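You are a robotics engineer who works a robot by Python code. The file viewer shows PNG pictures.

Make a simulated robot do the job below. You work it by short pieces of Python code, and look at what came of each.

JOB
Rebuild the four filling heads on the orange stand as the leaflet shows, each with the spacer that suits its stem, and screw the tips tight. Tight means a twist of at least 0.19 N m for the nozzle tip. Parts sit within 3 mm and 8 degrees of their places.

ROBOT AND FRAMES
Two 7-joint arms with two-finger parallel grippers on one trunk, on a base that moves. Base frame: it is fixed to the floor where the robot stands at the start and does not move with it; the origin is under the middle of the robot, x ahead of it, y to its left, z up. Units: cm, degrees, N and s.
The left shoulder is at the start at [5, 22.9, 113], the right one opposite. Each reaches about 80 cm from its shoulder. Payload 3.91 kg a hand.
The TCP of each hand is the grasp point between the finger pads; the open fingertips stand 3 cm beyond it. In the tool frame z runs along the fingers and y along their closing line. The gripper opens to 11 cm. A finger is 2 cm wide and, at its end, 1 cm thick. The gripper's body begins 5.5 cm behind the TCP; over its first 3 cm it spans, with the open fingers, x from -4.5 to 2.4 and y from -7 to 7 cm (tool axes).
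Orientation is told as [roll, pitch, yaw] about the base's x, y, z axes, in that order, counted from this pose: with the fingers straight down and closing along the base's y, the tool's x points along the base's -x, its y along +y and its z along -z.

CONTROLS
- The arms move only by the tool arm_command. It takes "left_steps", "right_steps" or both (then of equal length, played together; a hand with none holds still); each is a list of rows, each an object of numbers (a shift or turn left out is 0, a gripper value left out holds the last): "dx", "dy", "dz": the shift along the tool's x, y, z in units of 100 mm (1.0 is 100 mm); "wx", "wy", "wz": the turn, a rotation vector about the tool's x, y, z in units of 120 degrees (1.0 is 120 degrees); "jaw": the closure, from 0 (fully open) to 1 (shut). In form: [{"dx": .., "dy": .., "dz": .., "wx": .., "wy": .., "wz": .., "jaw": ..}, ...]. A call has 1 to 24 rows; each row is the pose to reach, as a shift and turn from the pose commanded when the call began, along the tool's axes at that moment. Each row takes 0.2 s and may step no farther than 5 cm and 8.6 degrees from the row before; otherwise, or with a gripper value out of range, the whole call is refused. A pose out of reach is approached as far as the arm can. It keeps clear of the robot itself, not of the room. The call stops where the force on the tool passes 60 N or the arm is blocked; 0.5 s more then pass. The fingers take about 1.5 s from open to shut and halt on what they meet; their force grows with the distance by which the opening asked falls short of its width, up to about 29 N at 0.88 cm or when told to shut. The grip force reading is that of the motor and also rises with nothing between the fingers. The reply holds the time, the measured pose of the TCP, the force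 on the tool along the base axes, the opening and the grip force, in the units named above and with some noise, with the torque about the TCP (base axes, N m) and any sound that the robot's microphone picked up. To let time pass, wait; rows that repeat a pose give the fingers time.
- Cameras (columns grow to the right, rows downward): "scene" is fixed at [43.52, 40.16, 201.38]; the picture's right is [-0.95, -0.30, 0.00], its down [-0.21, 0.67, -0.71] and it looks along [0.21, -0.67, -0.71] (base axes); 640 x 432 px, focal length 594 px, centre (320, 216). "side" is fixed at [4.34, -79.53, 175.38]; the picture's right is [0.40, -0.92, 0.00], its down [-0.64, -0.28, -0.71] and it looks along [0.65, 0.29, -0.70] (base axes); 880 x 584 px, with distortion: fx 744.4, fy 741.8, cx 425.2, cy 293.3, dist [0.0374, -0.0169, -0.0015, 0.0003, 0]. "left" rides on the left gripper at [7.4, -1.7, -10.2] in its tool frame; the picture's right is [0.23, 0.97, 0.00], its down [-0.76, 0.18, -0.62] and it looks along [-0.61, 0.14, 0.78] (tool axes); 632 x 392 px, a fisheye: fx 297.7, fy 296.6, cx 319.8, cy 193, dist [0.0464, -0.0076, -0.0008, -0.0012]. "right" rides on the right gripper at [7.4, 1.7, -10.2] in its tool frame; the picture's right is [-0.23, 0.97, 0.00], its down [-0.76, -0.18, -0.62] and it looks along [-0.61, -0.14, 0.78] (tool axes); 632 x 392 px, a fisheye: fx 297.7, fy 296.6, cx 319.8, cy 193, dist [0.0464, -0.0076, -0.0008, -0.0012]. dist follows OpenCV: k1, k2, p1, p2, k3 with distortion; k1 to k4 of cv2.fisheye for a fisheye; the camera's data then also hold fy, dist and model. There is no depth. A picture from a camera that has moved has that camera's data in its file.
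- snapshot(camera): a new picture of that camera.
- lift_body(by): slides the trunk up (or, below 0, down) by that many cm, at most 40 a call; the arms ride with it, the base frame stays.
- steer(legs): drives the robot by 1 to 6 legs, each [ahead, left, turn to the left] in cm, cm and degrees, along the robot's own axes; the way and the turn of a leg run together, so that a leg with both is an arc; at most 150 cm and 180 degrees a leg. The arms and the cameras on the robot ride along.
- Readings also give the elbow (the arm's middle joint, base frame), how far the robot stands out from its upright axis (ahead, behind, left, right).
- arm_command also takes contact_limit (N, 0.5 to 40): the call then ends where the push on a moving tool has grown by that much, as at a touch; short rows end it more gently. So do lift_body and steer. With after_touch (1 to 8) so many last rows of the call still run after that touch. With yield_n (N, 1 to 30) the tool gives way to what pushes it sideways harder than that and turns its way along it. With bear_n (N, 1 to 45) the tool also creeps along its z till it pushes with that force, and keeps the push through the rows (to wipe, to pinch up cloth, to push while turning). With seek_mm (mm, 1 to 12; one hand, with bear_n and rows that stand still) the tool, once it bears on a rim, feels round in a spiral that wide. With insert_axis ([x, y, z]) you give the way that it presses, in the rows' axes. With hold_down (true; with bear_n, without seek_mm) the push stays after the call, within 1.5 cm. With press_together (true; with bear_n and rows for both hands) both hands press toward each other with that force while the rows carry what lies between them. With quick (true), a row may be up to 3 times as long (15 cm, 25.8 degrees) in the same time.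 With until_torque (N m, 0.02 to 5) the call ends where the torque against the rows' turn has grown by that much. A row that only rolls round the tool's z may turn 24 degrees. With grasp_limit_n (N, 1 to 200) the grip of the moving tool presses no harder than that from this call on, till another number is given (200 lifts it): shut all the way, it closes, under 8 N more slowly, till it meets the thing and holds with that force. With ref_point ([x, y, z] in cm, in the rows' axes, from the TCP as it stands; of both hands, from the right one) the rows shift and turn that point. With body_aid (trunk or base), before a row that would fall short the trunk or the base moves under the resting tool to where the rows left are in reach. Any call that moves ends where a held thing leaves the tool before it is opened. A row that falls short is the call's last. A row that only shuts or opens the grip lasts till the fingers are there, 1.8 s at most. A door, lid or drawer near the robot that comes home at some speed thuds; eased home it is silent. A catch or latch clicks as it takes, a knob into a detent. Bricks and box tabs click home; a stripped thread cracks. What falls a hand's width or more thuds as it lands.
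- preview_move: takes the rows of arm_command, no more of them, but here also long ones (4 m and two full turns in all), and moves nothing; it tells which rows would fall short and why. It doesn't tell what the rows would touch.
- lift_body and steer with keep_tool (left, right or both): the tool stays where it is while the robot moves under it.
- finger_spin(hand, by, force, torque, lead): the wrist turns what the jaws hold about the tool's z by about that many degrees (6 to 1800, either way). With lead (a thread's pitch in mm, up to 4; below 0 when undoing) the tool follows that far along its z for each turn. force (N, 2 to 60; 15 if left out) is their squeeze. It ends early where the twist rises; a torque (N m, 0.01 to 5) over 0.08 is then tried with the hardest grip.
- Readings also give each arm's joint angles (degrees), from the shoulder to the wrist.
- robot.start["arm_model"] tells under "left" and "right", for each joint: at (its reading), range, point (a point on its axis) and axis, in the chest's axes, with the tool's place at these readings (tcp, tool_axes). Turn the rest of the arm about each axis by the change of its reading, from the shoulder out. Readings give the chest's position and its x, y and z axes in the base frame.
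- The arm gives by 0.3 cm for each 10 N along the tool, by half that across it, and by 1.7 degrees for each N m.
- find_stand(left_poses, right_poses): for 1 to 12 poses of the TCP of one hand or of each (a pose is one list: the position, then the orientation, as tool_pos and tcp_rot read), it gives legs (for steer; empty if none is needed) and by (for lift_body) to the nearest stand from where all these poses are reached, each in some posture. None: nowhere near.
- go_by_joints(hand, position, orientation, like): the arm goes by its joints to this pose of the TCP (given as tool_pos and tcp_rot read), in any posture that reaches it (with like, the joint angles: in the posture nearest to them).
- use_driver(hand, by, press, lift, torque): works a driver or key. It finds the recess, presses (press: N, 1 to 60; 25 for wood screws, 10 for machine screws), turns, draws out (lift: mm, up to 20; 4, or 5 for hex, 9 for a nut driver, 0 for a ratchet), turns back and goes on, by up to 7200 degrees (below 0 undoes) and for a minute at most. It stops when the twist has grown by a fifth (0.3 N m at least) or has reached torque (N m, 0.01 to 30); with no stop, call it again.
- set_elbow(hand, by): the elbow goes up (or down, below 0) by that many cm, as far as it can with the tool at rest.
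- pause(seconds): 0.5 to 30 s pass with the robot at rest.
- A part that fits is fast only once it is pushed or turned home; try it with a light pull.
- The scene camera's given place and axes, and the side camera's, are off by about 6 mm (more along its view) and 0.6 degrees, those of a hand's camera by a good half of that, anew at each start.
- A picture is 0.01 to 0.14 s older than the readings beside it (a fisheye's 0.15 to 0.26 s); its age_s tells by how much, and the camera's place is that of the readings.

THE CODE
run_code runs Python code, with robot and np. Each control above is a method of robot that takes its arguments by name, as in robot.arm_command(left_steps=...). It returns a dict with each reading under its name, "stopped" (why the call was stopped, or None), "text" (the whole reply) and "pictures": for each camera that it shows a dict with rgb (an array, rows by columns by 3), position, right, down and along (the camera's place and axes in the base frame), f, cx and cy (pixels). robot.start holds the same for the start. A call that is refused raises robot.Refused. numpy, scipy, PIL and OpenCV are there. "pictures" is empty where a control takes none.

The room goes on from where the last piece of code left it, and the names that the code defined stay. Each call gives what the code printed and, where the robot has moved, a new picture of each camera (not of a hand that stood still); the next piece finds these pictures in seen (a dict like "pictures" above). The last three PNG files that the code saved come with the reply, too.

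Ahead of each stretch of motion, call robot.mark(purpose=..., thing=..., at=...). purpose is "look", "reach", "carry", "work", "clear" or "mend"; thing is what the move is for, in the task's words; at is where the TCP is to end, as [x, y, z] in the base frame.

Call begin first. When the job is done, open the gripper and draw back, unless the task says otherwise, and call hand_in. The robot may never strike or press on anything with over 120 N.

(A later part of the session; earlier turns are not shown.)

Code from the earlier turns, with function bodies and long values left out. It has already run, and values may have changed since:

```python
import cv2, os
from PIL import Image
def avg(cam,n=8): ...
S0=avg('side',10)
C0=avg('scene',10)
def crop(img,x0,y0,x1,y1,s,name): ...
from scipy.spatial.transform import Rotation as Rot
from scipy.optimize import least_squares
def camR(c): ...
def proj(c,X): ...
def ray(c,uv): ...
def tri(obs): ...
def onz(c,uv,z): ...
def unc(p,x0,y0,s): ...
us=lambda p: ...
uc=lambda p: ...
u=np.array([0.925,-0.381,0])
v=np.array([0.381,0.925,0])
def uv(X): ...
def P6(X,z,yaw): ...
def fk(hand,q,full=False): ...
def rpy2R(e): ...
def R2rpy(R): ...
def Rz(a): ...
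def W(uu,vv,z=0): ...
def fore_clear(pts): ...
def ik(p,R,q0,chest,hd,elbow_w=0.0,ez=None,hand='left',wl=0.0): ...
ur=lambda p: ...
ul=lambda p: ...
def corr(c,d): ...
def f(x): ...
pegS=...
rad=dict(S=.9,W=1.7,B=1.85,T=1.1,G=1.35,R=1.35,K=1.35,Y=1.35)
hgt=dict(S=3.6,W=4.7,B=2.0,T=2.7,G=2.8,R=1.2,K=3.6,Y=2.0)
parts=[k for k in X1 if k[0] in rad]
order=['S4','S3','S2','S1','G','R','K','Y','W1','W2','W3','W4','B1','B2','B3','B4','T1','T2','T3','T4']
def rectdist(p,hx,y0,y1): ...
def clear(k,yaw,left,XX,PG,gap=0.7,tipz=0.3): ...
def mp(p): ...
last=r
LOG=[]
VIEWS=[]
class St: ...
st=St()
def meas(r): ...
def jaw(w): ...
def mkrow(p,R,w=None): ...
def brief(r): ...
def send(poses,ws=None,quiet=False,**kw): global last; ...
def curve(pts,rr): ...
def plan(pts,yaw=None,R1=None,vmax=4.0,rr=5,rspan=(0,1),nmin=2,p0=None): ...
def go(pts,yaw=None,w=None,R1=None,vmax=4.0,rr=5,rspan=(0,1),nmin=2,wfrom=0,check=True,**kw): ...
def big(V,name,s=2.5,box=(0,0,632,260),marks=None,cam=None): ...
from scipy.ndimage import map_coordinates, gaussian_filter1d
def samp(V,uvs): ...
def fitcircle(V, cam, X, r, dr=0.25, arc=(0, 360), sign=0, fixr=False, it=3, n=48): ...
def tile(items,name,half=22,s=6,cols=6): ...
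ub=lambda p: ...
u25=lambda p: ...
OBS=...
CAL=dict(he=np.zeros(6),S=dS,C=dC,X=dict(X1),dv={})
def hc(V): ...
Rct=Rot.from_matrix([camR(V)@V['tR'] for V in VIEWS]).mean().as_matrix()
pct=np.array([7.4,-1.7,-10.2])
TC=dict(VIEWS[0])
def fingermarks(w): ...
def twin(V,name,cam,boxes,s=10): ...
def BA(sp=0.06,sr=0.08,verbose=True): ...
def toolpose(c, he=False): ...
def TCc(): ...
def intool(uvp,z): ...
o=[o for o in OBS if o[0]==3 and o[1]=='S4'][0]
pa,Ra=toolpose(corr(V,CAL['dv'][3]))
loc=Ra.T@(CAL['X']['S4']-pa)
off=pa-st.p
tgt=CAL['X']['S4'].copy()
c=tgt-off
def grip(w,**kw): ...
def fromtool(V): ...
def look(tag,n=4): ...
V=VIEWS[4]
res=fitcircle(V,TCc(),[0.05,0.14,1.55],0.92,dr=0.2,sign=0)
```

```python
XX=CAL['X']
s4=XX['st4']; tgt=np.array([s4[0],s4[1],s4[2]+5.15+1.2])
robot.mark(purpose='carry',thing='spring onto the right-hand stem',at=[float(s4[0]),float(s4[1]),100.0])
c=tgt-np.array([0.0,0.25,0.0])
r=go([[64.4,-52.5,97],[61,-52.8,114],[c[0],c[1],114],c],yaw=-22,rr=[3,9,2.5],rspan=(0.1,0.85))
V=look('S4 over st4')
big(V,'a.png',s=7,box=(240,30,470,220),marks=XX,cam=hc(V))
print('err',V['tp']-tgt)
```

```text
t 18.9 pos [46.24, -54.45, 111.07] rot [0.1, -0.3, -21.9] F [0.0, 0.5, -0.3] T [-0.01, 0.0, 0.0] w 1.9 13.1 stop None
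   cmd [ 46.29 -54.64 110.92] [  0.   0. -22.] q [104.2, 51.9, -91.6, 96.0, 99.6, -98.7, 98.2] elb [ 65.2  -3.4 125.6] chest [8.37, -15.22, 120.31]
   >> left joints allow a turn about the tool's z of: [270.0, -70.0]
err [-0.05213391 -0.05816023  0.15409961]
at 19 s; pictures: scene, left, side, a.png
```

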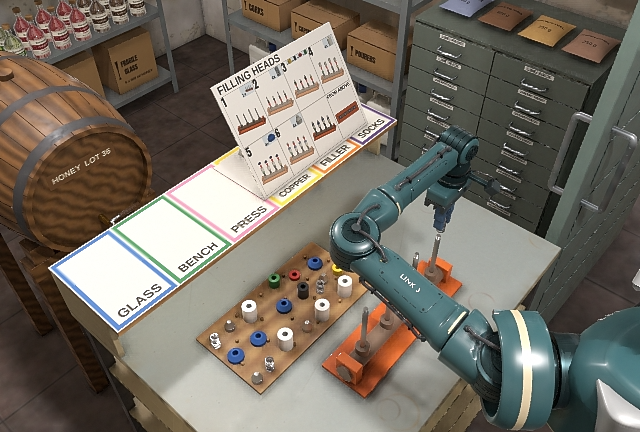

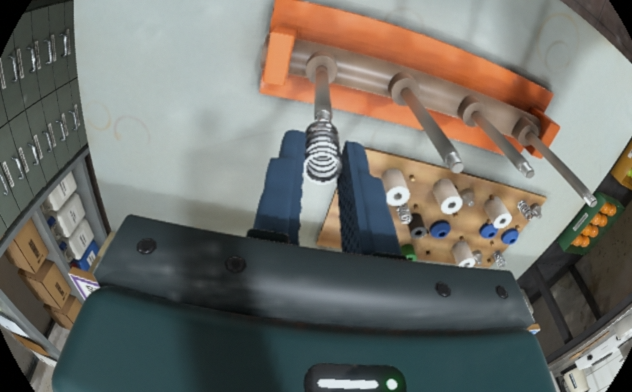

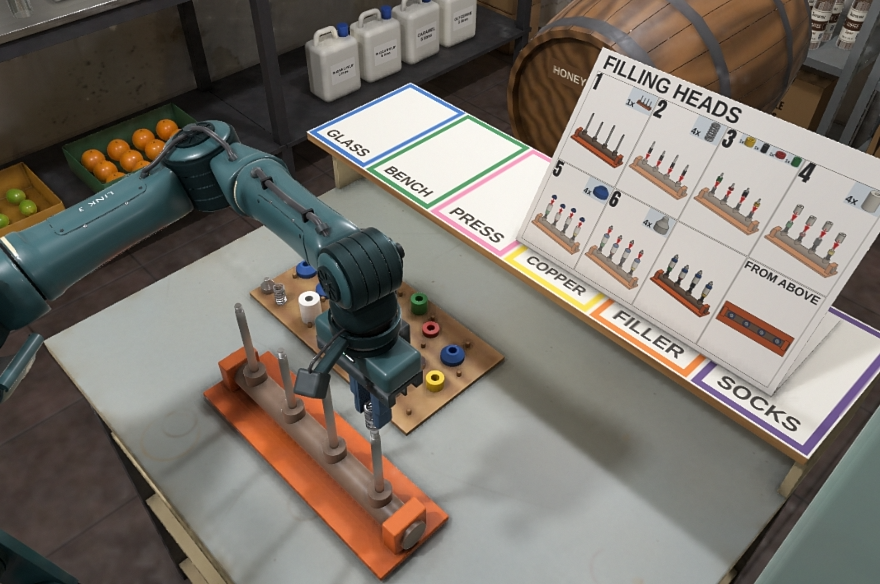

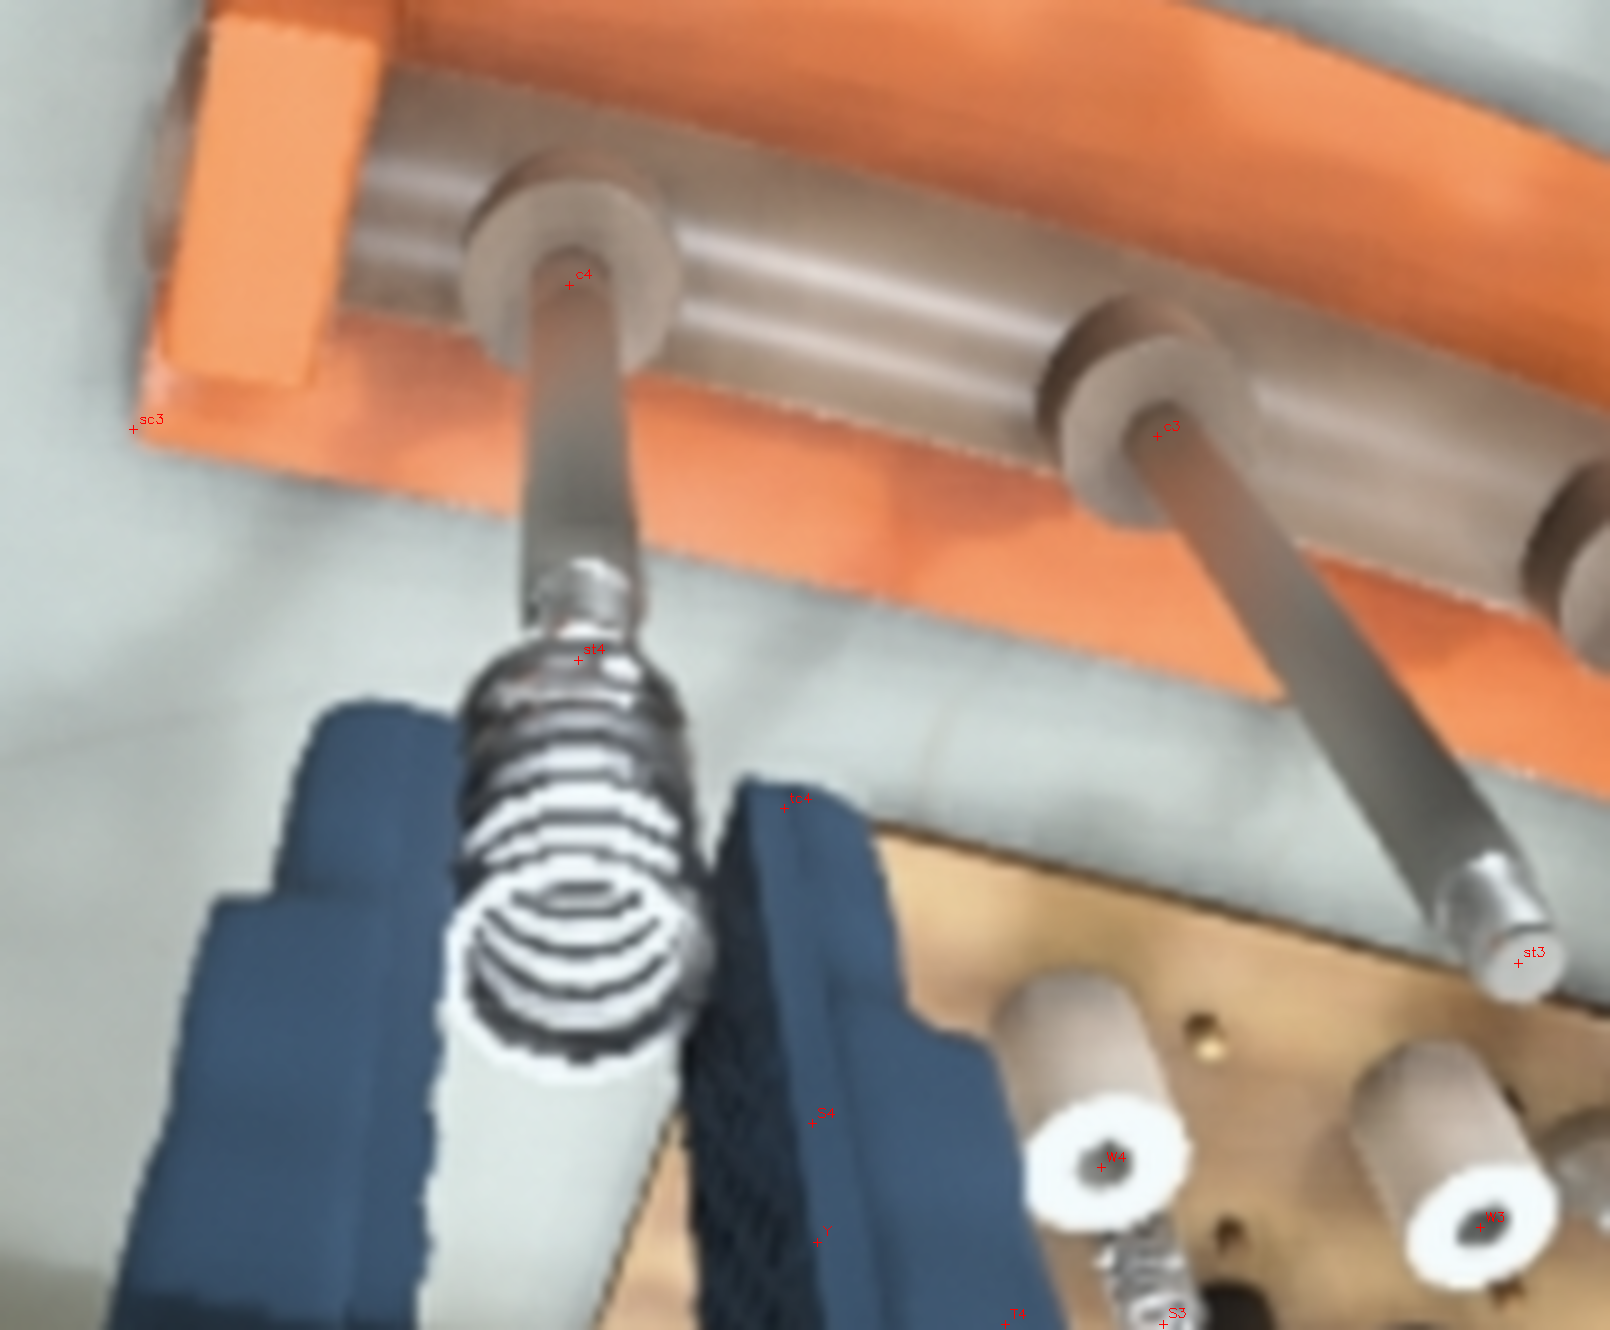

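```python
RE=dict(W=(0.6,1),Y=(0.61,1),R=(0.61,1),G=(0.6,1),K=(.6,1),B=(0.62,1),c=(1.57,0),s=(0.44,0),T=(0.48,0))
def hidden(V,uvp,held=1.0):
    # crude mask of the gripper in the hand picture
    x,y=uvp
    if x<15 or x>617 or y<8: return True
    if y>208+ (x-125)*0.145-8: return True
    w=V['w']; c=TCc()
    polyL=proj(c,[[1.2,-w/2+.15,3.2],[1.2,-w/2-1.3,3.2],[1.3,-w/2-2.2,0],[1.3,-w/2-2.2,-6],[-1.2,-w/2+.15,-6],[-1.2,-w/2+.15,3.2]])
    polyR=proj(c,[[1.2,w/2-.15,3.2],[1.2,w/2+1.3,3.2],[1.3,w/2+2.2,0],[1.3,w/2+2.2,-6],[-1.2,w/2-.15,-6],[-1.2,w/2-.15,3.2]])
    ps=[polyL,polyR]
    if V.get('held'): ps.append(proj(c,[[1.3,-w/2,V['held']],[1.3,w/2,V['held']],[-2,w/2,0],[-2,-w/2,0]]))
    return any(cv2.pointPolygonTest(cv2.convexHull(p.astype(np.float32)),(float(x),float(y)),True)>-5 for p in ps)
def autoobs(V,keys,add=True,show=None):
    cam=hc(V); its=[]
    for k in keys:
        X=CAL['X'][k]; p=proj(cam,X)[0]
        if (camR(cam)@(X-cam['position']))[2]<3 or hidden(V,p): continue
        r0,sg=RE[k[0]]; res=fitcircle(V,cam,X,r0,dr=0.25,sign=sg)
        if not res: continue
        dpx=np.linalg.norm(res['uv']-p); dist=np.linalg.norm(X-cam['position'])
        if abs(res['r']-r0)>0.06 or res['rms']>0.03 or dpx>max(2.0,45/dist) or res['n']<40: continue
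        its.append((V,cam,'%s %.2f %.1f'%(k,res['r'],dpx),res))
        if add: OBS.append((V['i'],k,res['uv'],0.3 if k[0] in 'WYRGBK' else 0.5))
    if show and its: tile(its,show,half=22,s=4,cols=8)
    return its
def stemlat(V,k,z0,z1,rs=0.58,n=12):
    cam=hc(V); X=CAL['X'][k]; d=X-cam['position']; d[2]=0; d/=np.linalg.norm(d); t=np.array([-d[1],d[0],0]); out=[]
    for z in np.linspace(z0,z1,n):
        P0=np.array([X[0],X[1],z]); e=[]
        for sg in(-1,1):
            ss=np.linspace(rs-.3,rs+.3,41)*sg; pr=samp(V,proj(cam,P0+ss[:,None]*t))
            m=np.linalg.norm(gaussian_filter1d(pr,2,axis=0,order=1,mode='nearest'),axis=1); w=np.maximum(m-0.6*m.max(),0); e.append(w@ss/w.sum())
        out.append((z,(e[0]+e[1])/2,(e[1]-e[0])/2))
    return t,np.array(out)
def pnp(V,sp=0.04,sr=0.07):
    g=[o for o in OBS if o[0]==V['i']]
    if not g: return hc(V)
    Xs=np.array([CAL['X'][o[1]] for o in g]); pp=np.array([o[2] for o in g]); ss=np.array([o[3] for o in g])
    f=lambda d:np.r_[((proj(corr(V,CAL['he']+d),Xs)-pp)/ss[:,None]).ravel(),d/([sr]*3+[sp]*3)]
    s=least_squares(f,np.zeros(6),loss='soft_l1'); CAL['dv'][V['i']]=s.x
    return corr(V,CAL['he']+s.x)
def rel(V,X,cam=None):
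    # world point in the true tool frame, through the refined camera
    cam=cam or pnp(V); c=TCc(); return c['position']+camR(c).T@(camR(cam)@(np.array(X)-cam['position']))
onTray=[k for k in parts if k[0]!='S']
V['held']=5.2
its=autoobs(V,onTray+['c1','c2','c3','c4','st1','st2','st3'],show='a.png')
BA(sp=0.03,sr=0.06)
t,o=stemlat(V,'st4',98,103); print(t,np.round(o,3))
print(rel(V,CAL['X']['st4']),rel(V,CAL['X']['c4']))
```

```text
cost 50.1 n 212 he [-0.057  0.04  -0.265 -0.12  -0.139 -0.297] sd [0.09  0.087 0.091 0.027 0.028 0.078] fg [ 0.116 -0.03 ] [[-0.4, 0.7], [0.1, -0.7], [0.1, -0.2], [-0.2, 0.1], [0.2, 0.2], [1.0, -0.3], [-0.3, 0.1]]
0 [ 0.007 -0.051  0.049  0.007 -0.003 -0.001] rms 0.37 []
1 [-0.024  0.016 -0.035 -0.004 -0.006  0.001] rms 0.55 [('st1', [2.4, 0.6])]
2 [ 0.006 -0.019 -0.119  0.013  0.047 -0.023] rms 0.31 [('st2', [1.0, 0.8])]
3 [ 0.01   0.061  0.062 -0.025 -0.005  0.016] rms 0.38 [('tc3', [-1.1, 0.6])]
4 [-0.003 -0.016 -0.007  0.017 -0.003 -0.002] rms 0.55 [('tc4', [1.1, 0.2])]
6 [ 0.004  0.018 -0.    -0.017 -0.009  0.006] rms 0.12 []
st1 [ 56.44 -29.43 105.41] [0.06 0.06 0.08]
st2 [ 53.05 -37.74 103.75] [0.05 0.04 0.08]
st3 [ 49.67 -46.06 106.24] [0.05 0.03 0.09]
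st4 [ 46.3  -54.38 104.58] [0.05 0.03 0.08]
c1 [ 56.43 -29.42  92.04] [0.05 0.06 0.08]
S4 [ 64.22 -52.29  89.12] [0.06 0.05 0.11]
W3 [ 68.33 -38.37  90.24] [0.07 0.07 0.1 ]
tc1 [ 74.66 -15.43  85.4 ] [0.12 0.13 0.12]
[0.13046289 0.99145319 0.        ] [[ 9.80000e+01  2.70000e-02  5.94000e-01]
 [ 9.84550e+01  3.10000e-02  5.89000e-01]
 [ 9.89090e+01  2.90000e-02  5.80000e-01]
 [ 9.93640e+01  2.70000e-02  5.71000e-01]
 [ 9.98180e+01  2.30000e-02  5.70000e-01]
 [ 1.00273e+02  1.90000e-02  5.84000e-01]
 [ 1.00727e+02  2.70000e-02  5.89000e-01]
 [ 1.01182e+02  3.90000e-02  5.94000e-01]
 [ 1.01636e+02  3.60000e-02  5.89000e-01]
 [ 1.02091e+02  3.30000e-02  5.87000e-01]
 [ 1.02545e+02 -4.40000e-02  5.06000e-01]
 [ 1.03000e+02  2.10000e-02  5.75000e-01]]
[0.00847752 0.10054069 6.4779315 ] [ 0.08243338  0.07694775 19.02692678]
at 19 s; pictures: a.png
```

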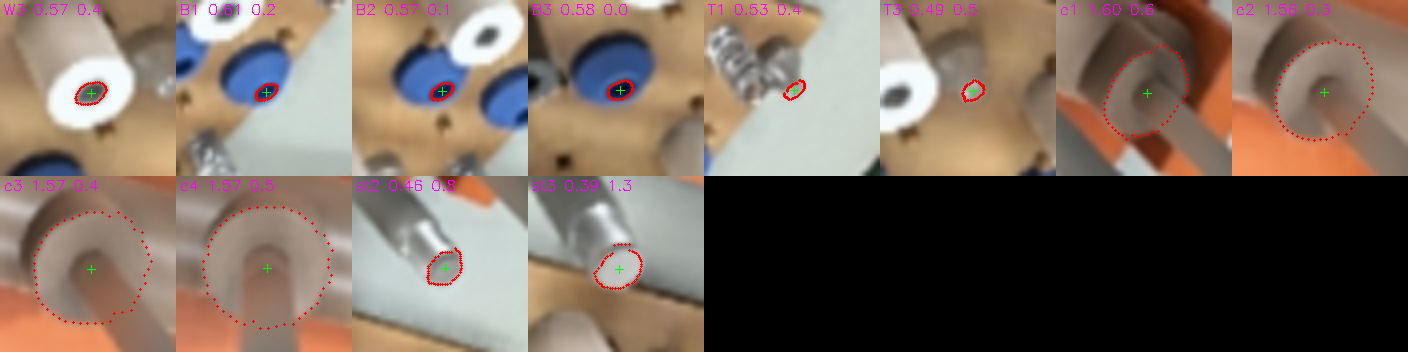

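```python
d=st.R@np.array([-0.03,0.10,0]); c=st.p+d; zoff=V['tp'][2]-st.p[2]
ps=[(np.array([c[0],c[1],z-zoff]),st.R) for z in [110.7,110.2,109.6,109.0,108.3,107.3,106,104.5,103,101.6,100.5,99.9,99.65]]
r=send(ps,contact_limit=4)
V=look('S4 on st4'); V['held']=5.2
big(V,'a.png',s=7,box=(240,30,470,220),marks=CAL['X'],cam=hc(V))
```

```text
t 24.1 pos [46.36, -54.41, 99.54] rot [0.1, -0.3, -21.9] F [-0.7, 1.3, -0.1] T [0.0, 0.03, 0.0] w 1.9 13.0 stop None
   cmd [ 46.36 -54.56  99.5 ] [  0.   0. -22.] q [95.0, 53.3, -98.7, 99.0, 92.0, -85.1, 98.8] elb [ 65.9  -2.7 120.9] chest [8.32, -15.22, 119.6]
   >> left joints allow a turn about the tool's z of: [270.0, -70.0]
at 24 s; pictures: scene, left, side, a.png
```

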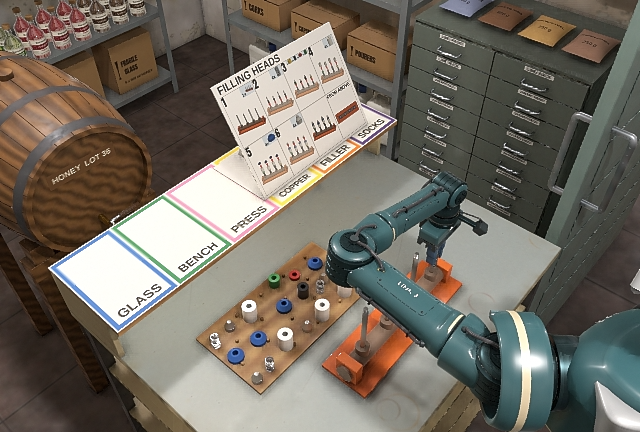

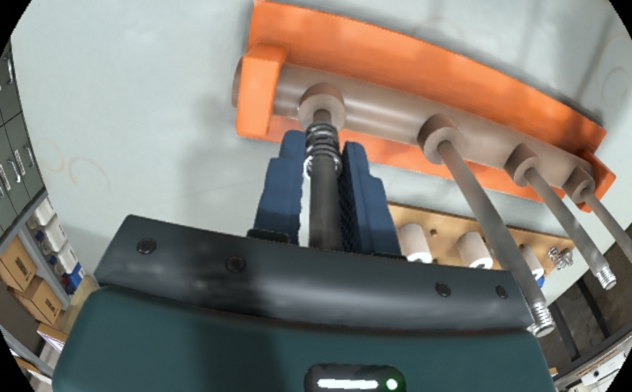

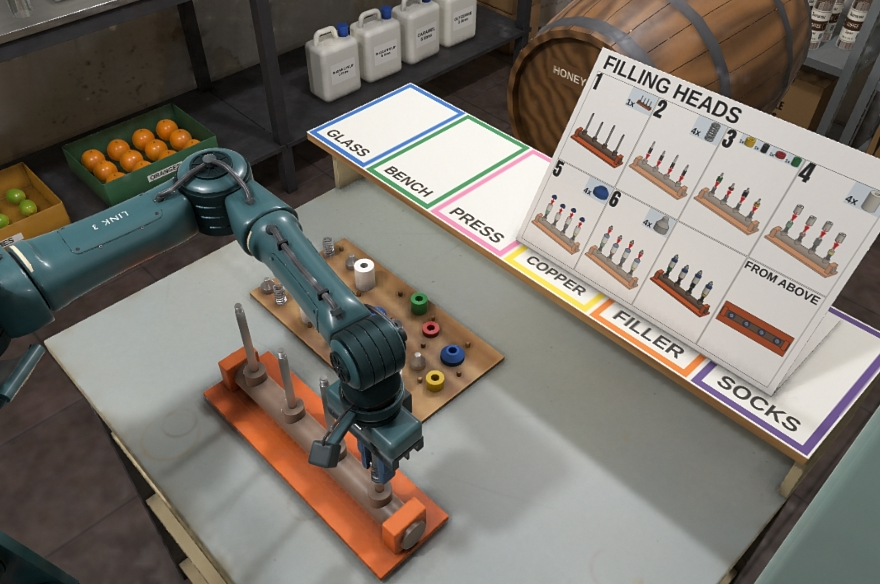

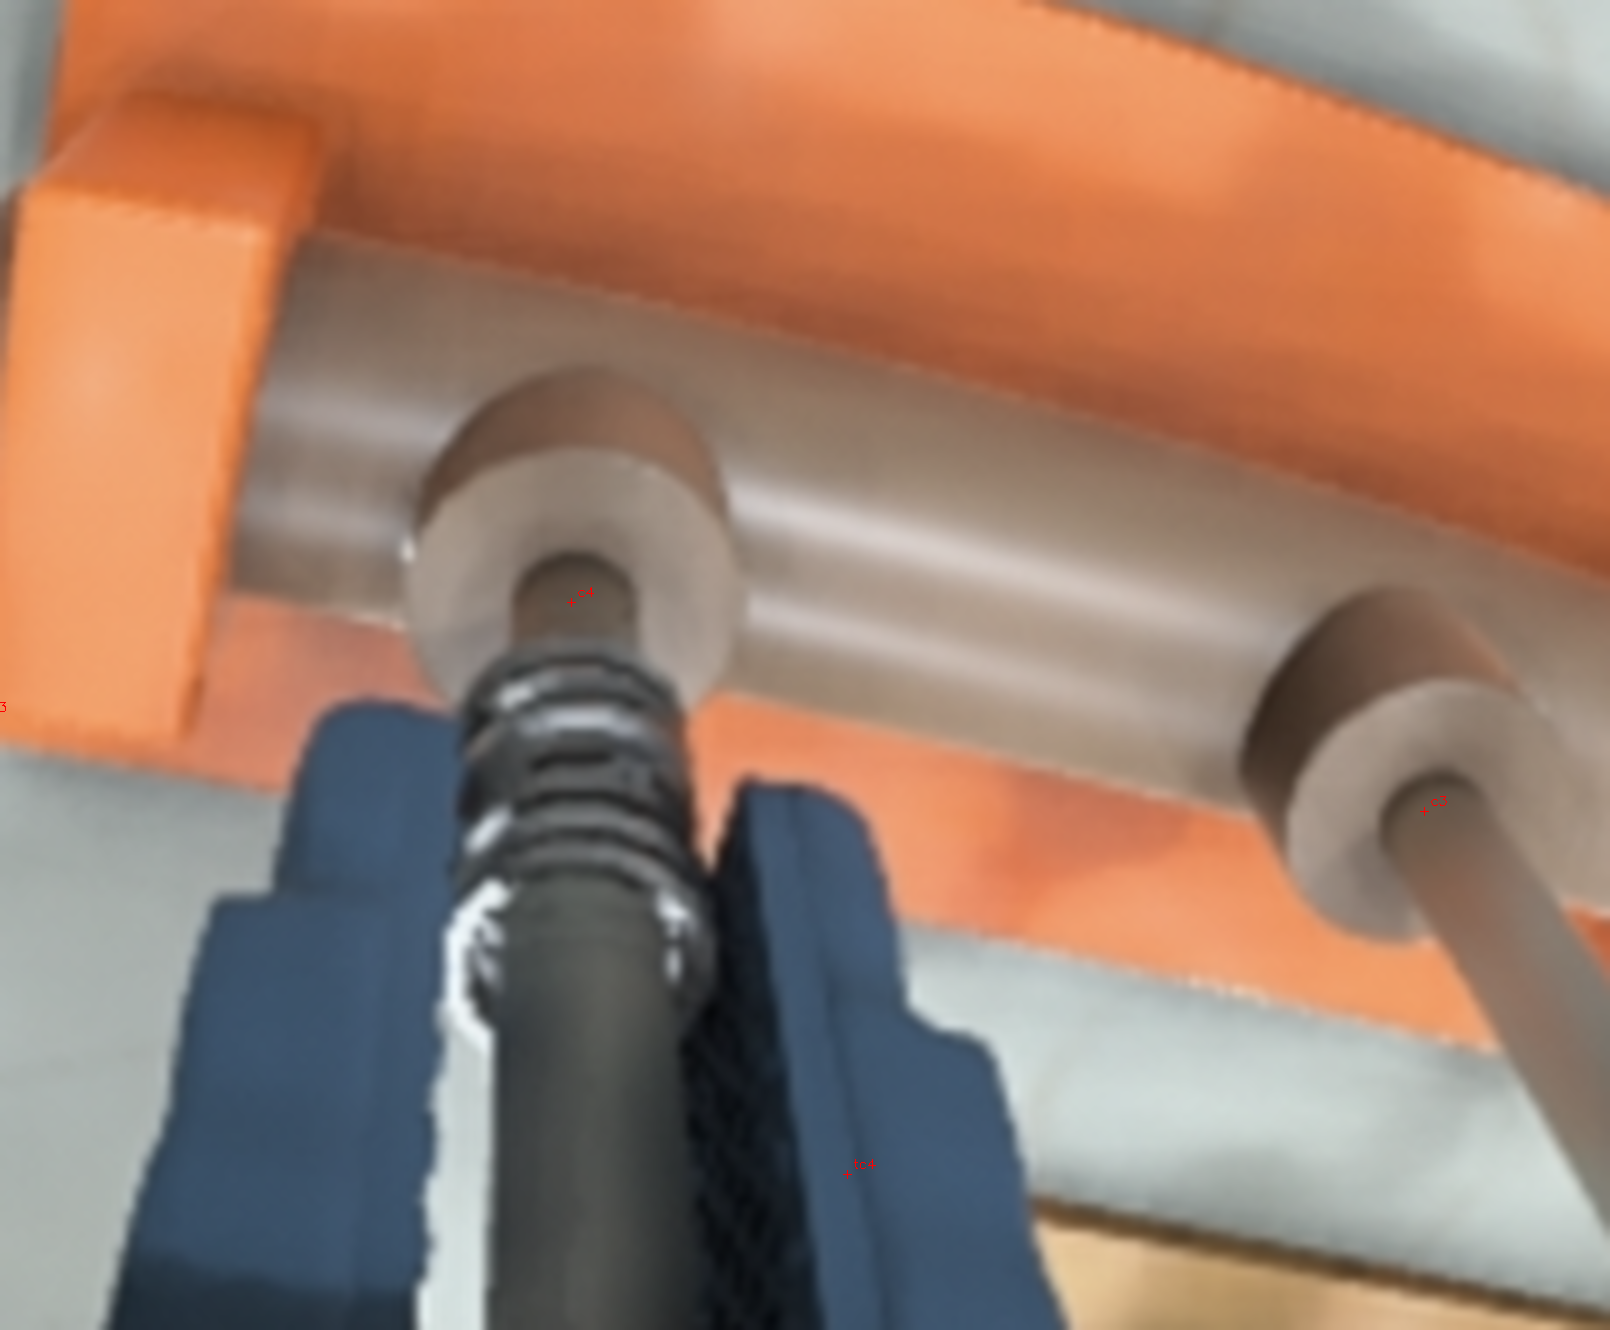

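```python
its=autoobs(V,['c1','c2','c3','st1','st2','st3'],show='a.png')
res=fitcircle(V,hc(V),CAL['X']['c4'],1.57,arc=(-115,115),fixr=True); OBS.append((V['i'],'c4',res['uv'],0.5))
OBS[:]=[o for o in OBS if not (o[0]==1 and o[1]=='st1')]
BA(sp=0.03,sr=0.06)
XX=CAL['X']; ZT=85.42
cS=corr(S0,CAL['S']); cC=corr(C0,CAL['C'])
pegs=[onz(cS,us(p),ZT+0.7) for p in pegS[:-1]]+[onz(cC,uc((286,524)),ZT+0.7)]
def prof(k,h):
    t=k[0]
    if h>hgt[t]+0.15: return None
    if t=='T': return float(np.interp(h,[0,1.2,2.1,3],[1.12,1.12,0.5,0.5]))
    if t=='B': return float(np.interp(h,[0,0.9,2.1],[1.85,1.85,1.0]))
    return rad[t]
def clear(k,yaw,left,gap,tipz):
    c=CAL['X'][k]; Rm=Rz(-yaw)[:2,:2]; y0=rad[k[0]]; y1=y0+gap+1.1; best=(9,None)
    for o in left:
        if o==k: continue
        for h,ex in((tipz,0),(tipz+2.5,0.75)):
            r_=prof(o,h)
            if r_ is None: continue
            d=rectdist(Rm@(CAL['X'][o]-c)[:2],1+ex*0.3,y0,y1+ex)-r_
            if d<best[0]: best=(d,o)
    if tipz<1.15:
        for i,p in enumerate(pegs):
            d=rectdist(Rm@(p-c)[:2],1,y0,y1)-0.42
            if d<best[0]: best=(d,'p%d'%i)
    return best
left=[k for k in order if k!='S4']
tz=dict(S=2.0,W=2.5,B=.2,T=.2,G=1.3,R=.2,K=2.0,Y=.5)
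yaws=list(range(-112,69,10)); print('   ',' '.join('%4d'%y for y in yaws))
for k in list(left):
    print('%-3s'%k,' '.join('%4.1f'%clear(k,y,left,0.5,tz[k[0]])[0] for y in yaws)); left.remove(k)
```

```text
cost 47.5 n 218 he [-0.069  0.051 -0.269 -0.117 -0.137 -0.293] sd [0.088 0.089 0.09  0.027 0.028 0.077] fg [ 0.115 -0.03 ] [[-0.4, 0.7], [0.1, -0.7], [0.1, -0.2], [-0.2, 0.1], [0.2, 0.2], [1.0, -0.3], [-0.4, 0.1]]
0 [ 0.009 -0.065  0.042  0.009 -0.002 -0.003] rms 0.37 []
1 [-0.013  0.012 -0.035 -0.001 -0.003  0.005] rms 0.3 []
2 [ 0.007 -0.022 -0.133  0.014  0.052 -0.027] rms 0.33 [('st2', [1.1, 0.8])]
3 [ 0.013  0.052  0.05  -0.025 -0.001  0.011] rms 0.38 [('tc3', [-1.2, 0.6])]
4 [-0.002 -0.018 -0.007  0.019 -0.001 -0.002] rms 0.58 [('tc4', [1.1, 0.2])]
6 [ 0.011  0.013 -0.005 -0.013 -0.002  0.004] rms 0.1 []
7 [-0.025  0.022  0.014 -0.01  -0.021  0.006] rms 0.19 []
st1 [ 56.44 -29.43 105.44] [0.05 0.06 0.08]
st2 [ 53.06 -37.74 103.76] [0.05 0.04 0.08]
st3 [ 49.67 -46.06 106.27] [0.04 0.03 0.08]
st4 [ 46.3  -54.38 104.6 ] [0.05 0.03 0.08]
c1 [ 56.44 -29.42  92.06] [0.05 0.06 0.08]
S4 [ 64.21 -52.29  89.13] [0.06 0.05 0.11]
W3 [ 68.33 -38.37  90.25] [0.07 0.06 0.1 ]
tc1 [ 74.67 -15.44  85.41] [0.12 0.13 0.12]
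    -112 -102  -92  -82  -72  -62  -52  -42  -32  -22  -12   -2    8   18   28   38   48   58   68
S3   1.0  0.6  0.3  0.1  0.2  0.3  0.3  0.2  0.2  0.2  0.2  0.3  0.3  0.2  0.2  0.4  0.8  1.2  1.0
S2   2.3  2.1  1.9  1.6  1.2  0.8  0.6  0.6  0.7  0.7  0.6  0.5  0.7  1.1  1.5  1.8  2.1  2.2  2.3
S1   2.1  2.1  2.0  1.9  2.0  2.2  2.4  2.2  2.2  2.3  2.4  2.3  2.2  2.2  2.4  2.1  1.9  1.9  2.1
G    2.6  2.2  1.7  1.3  1.1  1.0  1.1  1.2  1.0  1.0  1.2  1.6  2.1  2.6  2.9  3.0  2.9  2.8  2.6
R   -0.1 -0.2 -0.4 -0.4 -0.4 -0.4 -0.3  0.1  0.5  0.8  1.1  1.3  1.1  0.8  0.9  1.0  0.9  0.4 -0.1
K    2.1  2.1  2.3  2.5  2.1  1.8  1.6  1.7  1.8  1.7  1.6  1.8  2.1  2.5  2.2  2.1  2.2  2.3  2.1
Y    0.7  0.8  1.1  1.2  1.0  0.6  0.5  0.3 -0.0 -0.4 -0.4 -0.4 -0.4 -0.4 -0.4 -0.1  0.3  0.5  0.7
W1   3.6  3.3  2.8  2.2  1.8  1.4  1.3  1.5  1.4  1.3  1.4  1.8  2.3  2.8  3.3  3.6  3.9  3.9  3.6
W2   5.1  4.8  4.3  3.8  3.3  2.9  2.6  2.6  2.7  2.7  2.6  2.7  3.0  3.4  4.0  4.5  4.9  5.2  5.1
W3   3.6  3.3  3.0  2.6  2.0  1.5  1.1  1.0  1.1  1.1  1.0  1.1  1.4  2.0  2.5  2.9  3.3  3.6  3.6
W4   2.4  2.4  2.3  2.3  2.6  3.0  3.5  4.1  4.5  4.8  4.9  4.5  4.2  3.7  3.1  2.7  2.4  2.3  2.4
B1  -0.4 -0.4 -0.2  0.2  0.5  0.9  1.1  1.1  1.2  1.2  0.7  0.1 -0.0  0.1 -0.2 -0.4 -0.4 -0.4 -0.4
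B2  -0.3 -0.4 -0.4 -0.4 -0.4 -0.4 -0.4 -0.0  0.3  0.7  1.0  1.3  1.6  1.4  1.1  0.7  0.4  0.0 -0.3
B3  -0.1  0.5  1.1  1.5  1.9  1.6  1.3  0.9  0.5  0.2 -0.2 -0.4 -0.4 -0.4 -0.4 -0.4 -0.2 -0.1 -0.1
B4  -0.4 -0.4 -0.3  0.3 -0.2 -0.4 -0.3 -0.4 -0.2  0.4  0.9  1.3  1.2  0.8  0.8  0.4 -0.2 -0.4 -0.4
T1   2.0  1.8  1.8  2.0  2.4  2.8  3.2  3.5  3.7  3.7  3.5  3.2  2.7  2.3  2.0  1.8  1.8  2.0  2.0
T2   1.0  1.2  1.5  2.0  1.9  1.7  1.4  0.9  0.5  0.3  0.4  0.5  0.4  0.3  0.5  0.9  1.1  1.0  1.0
T3   1.3  1.1  0.8  0.5  0.1 -0.4 -0.3 -0.3 -0.3 -0.4 -0.1  0.3  0.7  1.0  1.2  1.4  1.2  1.2  1.3
T4   0.9  0.7  0.2 -0.2 -0.1 -0.0 -0.0 -0.2  0.0  0.5  0.9  1.2  1.4  1.7  1.9  1.8  1.5  1.3  0.9
at 24 s; pictures: a.png
```

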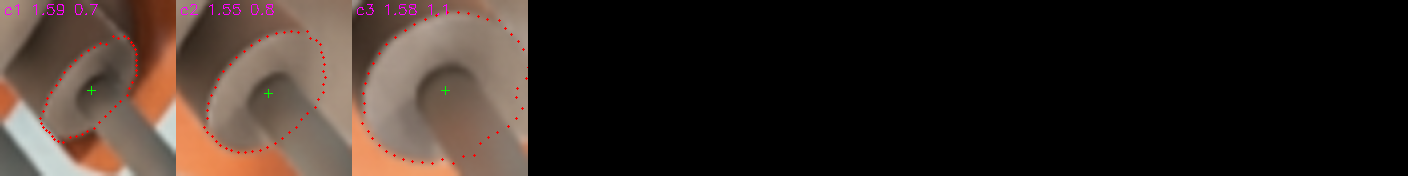

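```python
Xa,e=tri([(cS,(806,457)),(cC,(396,120))]); Xb,e2=tri([(cS,(307,133)),(cC,(118,331))]); print('ledge',uv(Xa),uv(Xb),e,e2)
STACK={i:[] for i in '1234'}   # (radius,z0,z1)
STACK['4'].append((.95,92.06,95.7))
LEFT=[k for k in order if k!='S4']
def cyl(c,r,z0,z1):
    a=np.linspace(0,2*np.pi,16,endpoint=False); zs=np.linspace(z0,z1,max(2,int((z1-z0)/0.6)+1))
    return np.array([[c[0]+r*np.cos(t),c[1]+r*np.sin(t),z] for z in zs for t in a]+[[c[0],c[1],z1]])
def obstacles(skip=()):
    O={}
    for i in '1234':
        if 'st'+i in skip: continue
        s=CAL['X']['st'+i]; O['st'+i]=np.vstack([cyl(s,.6,92,s[2]),cyl(s,1.6,88,92.06)]+[cyl(s,*x) for x in STACK[i]])
    for k in LEFT:
        if k in skip: continue
        O[k]=np.vstack([cyl(CAL['X'][k],prof(k,h),ZT+h,ZT+h)[:17] for h in np.linspace(0,hgt[k[0]],7)])
    O['pegs']=np.vstack([cyl(p,.42,ZT,ZT+.85) for p in pegs])
    ul=lambda vv:np.interp(vv,[Xa@v,Xb@v],[Xa@u,Xb@u])
    O['ledge']=np.array([W(ul(vv)+du,vv,z) for vv in np.arange(-45,28,1.) for du in(0,2,4) for z in(98.3,100.2)])
    return O
def boxes(w,held=None):
    B={'tipR':([-1,w/2,.3],[1,w/2+1.1,3]),'tipL':([-1,-w/2-1.1,.3],[1,-w/2,3]),'fR':([-1.2,w/2,-5.5],[1.2,w/2+1.9,.3]),'fL':([-1.2,-w/2-1.9,-5.5],[1.2,-w/2,.3]),
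       'palm':([-4.5,-7,-8.5],[2.4,7,-5.5]),'up':([-5.2,-6,-14],[4,6,-8.5]),'wrist':([-5,-5,-24],[5,5,-14]),'cam':([5,-4,-14],[10.5,.6,-8.7])}
    if held: B['held']=([-held[0],-held[0],0],[held[0],held[0],held[1]])
    return B
def pathclear(ps,w,held=None,skip=(),top=3):
    O=obstacles(skip); out={}
    full=[(st.p,st.R)]+list(ps); dense=[]
    for (p0,R0_),(p1,R1_) in zip(full[:-1],full[1:]):
        rv=Rot.from_matrix(R1_@R0_.T).as_rotvec()
        for t in(.25,.5,.75,1): dense.append((p0+(p1-p0)*t,Rot.from_rotvec(rv*t).as_matrix()@R0_))
    for j,(p,R) in enumerate(dense):
        for n,Pn in O.items():
            L=(Pn-p)@R
            for b,(lo,hi) in boxes(w,held).items():
                d=np.linalg.norm(np.maximum(np.maximum(lo-L,L-hi),0),axis=1).min()
                if d<out.get((n,b),(9,))[0]: out[(n,b)]=(round(float(d),2),j//4)
    return sorted(out.items(),key=lambda x:x[1][0])[:top]
k='S3'; X=CAL['X'][k]; print(X)
p0=st.p.copy()
pts=[p0+W(1.0,0,5.0),p0+W(12,4,8),[X[0],X[1]-0.15,101],[X[0],X[1]-0.15,94.2]]
ps=plan(pts,yaw=55,rr=[3,8,4],rspan=(0.12,0.85)); print(len(ps),pathclear(ps,2.9,top=5))
print(robot.preview_move(left_steps=[mkrow(p,R) for p,R in ps])['text'])
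```

```text
ledge [ 99.4 -67.9  99.7] [100.2  27.9  99.8] [array([-0.07,  0.08]), array([-0.02, -0.04])] [array([ 0.43, -0.58]), array([0.37, 0.54])]
[ 71.05850265 -45.00344286  89.13122829]
16 [(('st4', 'palm'), (0.53, 0)), (('st4', 'tipR'), (0.7, 0)), (('st4', 'fR'), (0.7, 0)), (('st4', 'fL'), (0.85, 2)), (('st4', 'tipL'), (0.89, 2))]
every row is in reach
at 24 s; pictures: scene, side
```

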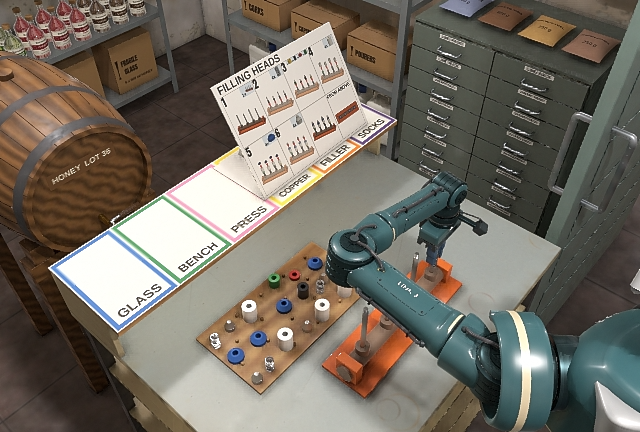

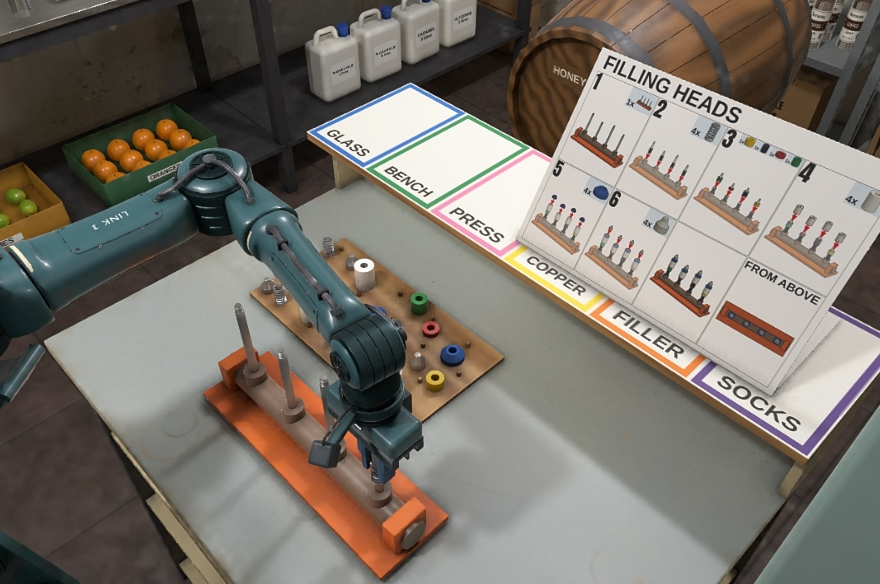

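```python
robot.mark(purpose='clear',thing='spring on the right-hand stem',at=[float(x) for x in st.p])
r=grip(2.9)
robot.mark(purpose='reach',thing='second spring',at=[float(X[0]),float(X[1]),90.6])
r=send(ps)
V=look('over S3')
def measure_part(V,k,show='a.png'):
    cam=hc(V); X=CAL['X'][k]
    if k[0]=='S': res=fitcircle(V,cam,X,0.92,dr=0.3,sign=0); res=fitcircle(V,cam,res['X'],0.92,dr=0.15,sign=0,fixr=True); sg=0.6
    else: res=fitcircle(V,cam,X,RE[k[0]][0],dr=0.3,sign=RE[k[0]][1]); sg=0.3
    print(k,'seen at',np.round(res['X'],2),'map',np.round(X,2),'r',round(res['r'],2),'rms',round(res['rms'],3))
    if show: tile([(V,cam,k,res)],show,half=50,s=7,cols=1)
    return res,sg
res,sg=measure_part(V,'S3')
```

```text
t 24.7 pos [46.36, -54.41, 99.54] rot [0.1, -0.3, -21.9] F [0.5, 0.7, 0.5] T [-0.01, -0.02, 0.0] w 2.88 0.1 stop None
   cmd [ 46.36 -54.56  99.5 ] [  0.   0. -22.] q [95.0, 53.3, -98.7, 99.0, 92.0, -85.0, 98.8] elb [ 65.9  -2.7 120.9] chest [8.32, -15.22, 119.6]
   >> left joints allow a turn about the tool's z of: [270.0, -70.0]
t 28.4 pos [71.15, -45.15, 94.04] rot [0.3, -0.1, 55.4] F [1.0, 0.1, -0.7] T [-0.03, 0.01, 0.01] w 2.88 0.0 stop None
   cmd [ 71.06 -45.15  94.2 ] [ 0.  0. 55.] q [87.5, 74.1, -99.9, 76.3, 92.3, -78.1, 132.7] elb [ 64.5   8.4 119.2] chest [8.39, -15.3, 120.01]
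   >> left joints allow a turn about the tool's z of: [300.0, -40.0]
S3 seen at [ 71.02 -45.27  89.13] map [ 71.06 -45.    89.13] r 0.92 rms 0.045
at 28 s; pictures: scene, left, side, a.png
```

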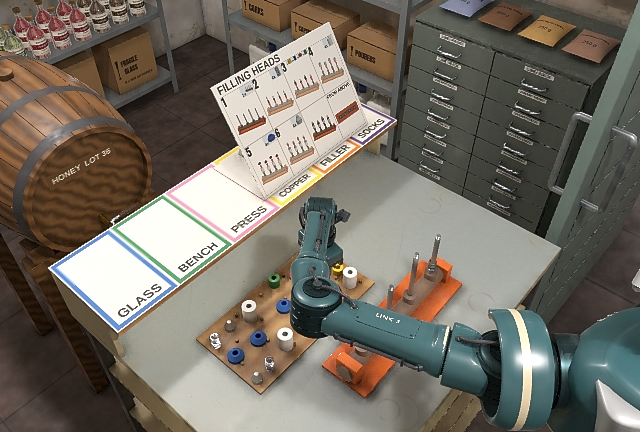

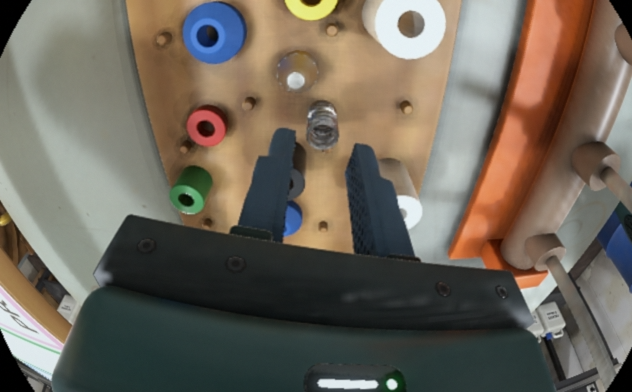

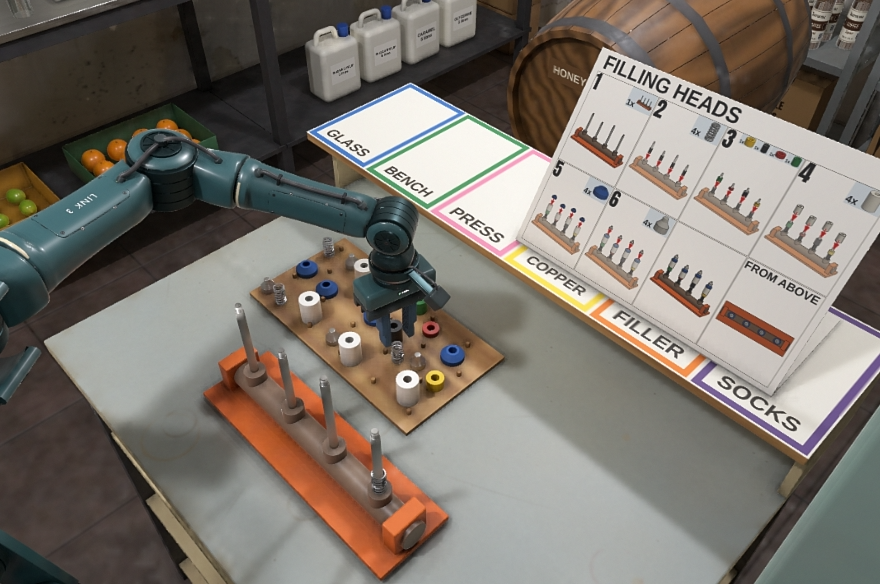

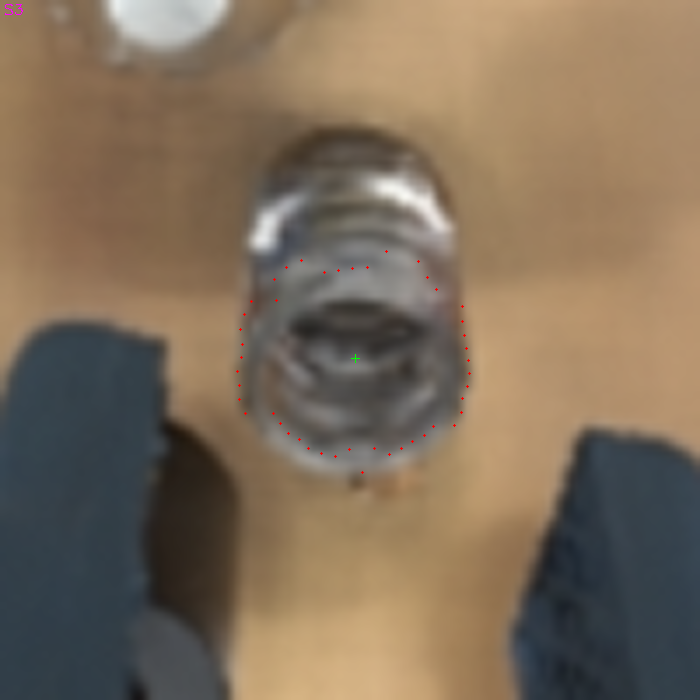

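```python
S1=avg('side',4)
a=np.hstack([S0['rgb'][220:460,240:520],S1['rgb'][220:460,240:520]])
Image.fromarray(cv2.resize(a,None,fx=3,fy=3,interpolation=cv2.INTER_LANCZOS4)).save('a.png')
big(VIEWS[7],'b.png',s=5,box=(340,150,632,320),marks={k:CAL['X'][k] for k in parts},cam=hc(VIEWS[7]))
big(V,'c.png',s=3.5,box=(110,0,520,260),marks={k:CAL['X'][k] for k in parts},cam=hc(V))
print(LOG[-1][2]['text'])
```

```text
clock: 28.4
left_tool_pos: [71.15, -45.15, 94.04]
left_tcp_rot: [0.3, -0.1, 55.4]
left_wrist_force: [1.0, 0.1, -0.7]
left_wrist_torque: [-0.03, 0.01, 0.01]
left_grip_width: 2.88
left_gripper_force: 0.0
left_joint angles: [87.5, 74.1, -99.9, 76.3, 92.3, -78.1, 132.7]
left_elbow: [62.77, -16.79, 119.19]
right_tool_pos: [-13.44, -50.81, 122.64]
right_tcp_rot: [0.0, 0.0, -75.5]
right_wrist_force: [-0.4, 0.2, -0.3]
right_wrist_torque: [0.01, -0.01, 0.01]
right_grip_width: 11.01
right_gripper_force: 0.1
right_joint angles: [-1.1, 117.8, 34.6, 122.3, -48.5, 99.2, -135.0]
right_elbow: [-37.83, -34.73, 135.42]
left joints allow a turn about the tool's z of: [300.0, -40.0]
trunk travel left (down, up): [-42.0, 8.3]
robot x, y, heading: [8.29, -15.7, -75.6]
stands out: [53.4, 29.5, 58.6, 57.1]
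chest position: [8.39, -15.3, 120.01]
chest axes: [[0.2534, -0.9674, 0.0], [0.9674, 0.2534, 0.0], [0.0, 0.0, 1.0]]
at 28 s; pictures: a.png, b.png, c.png
```

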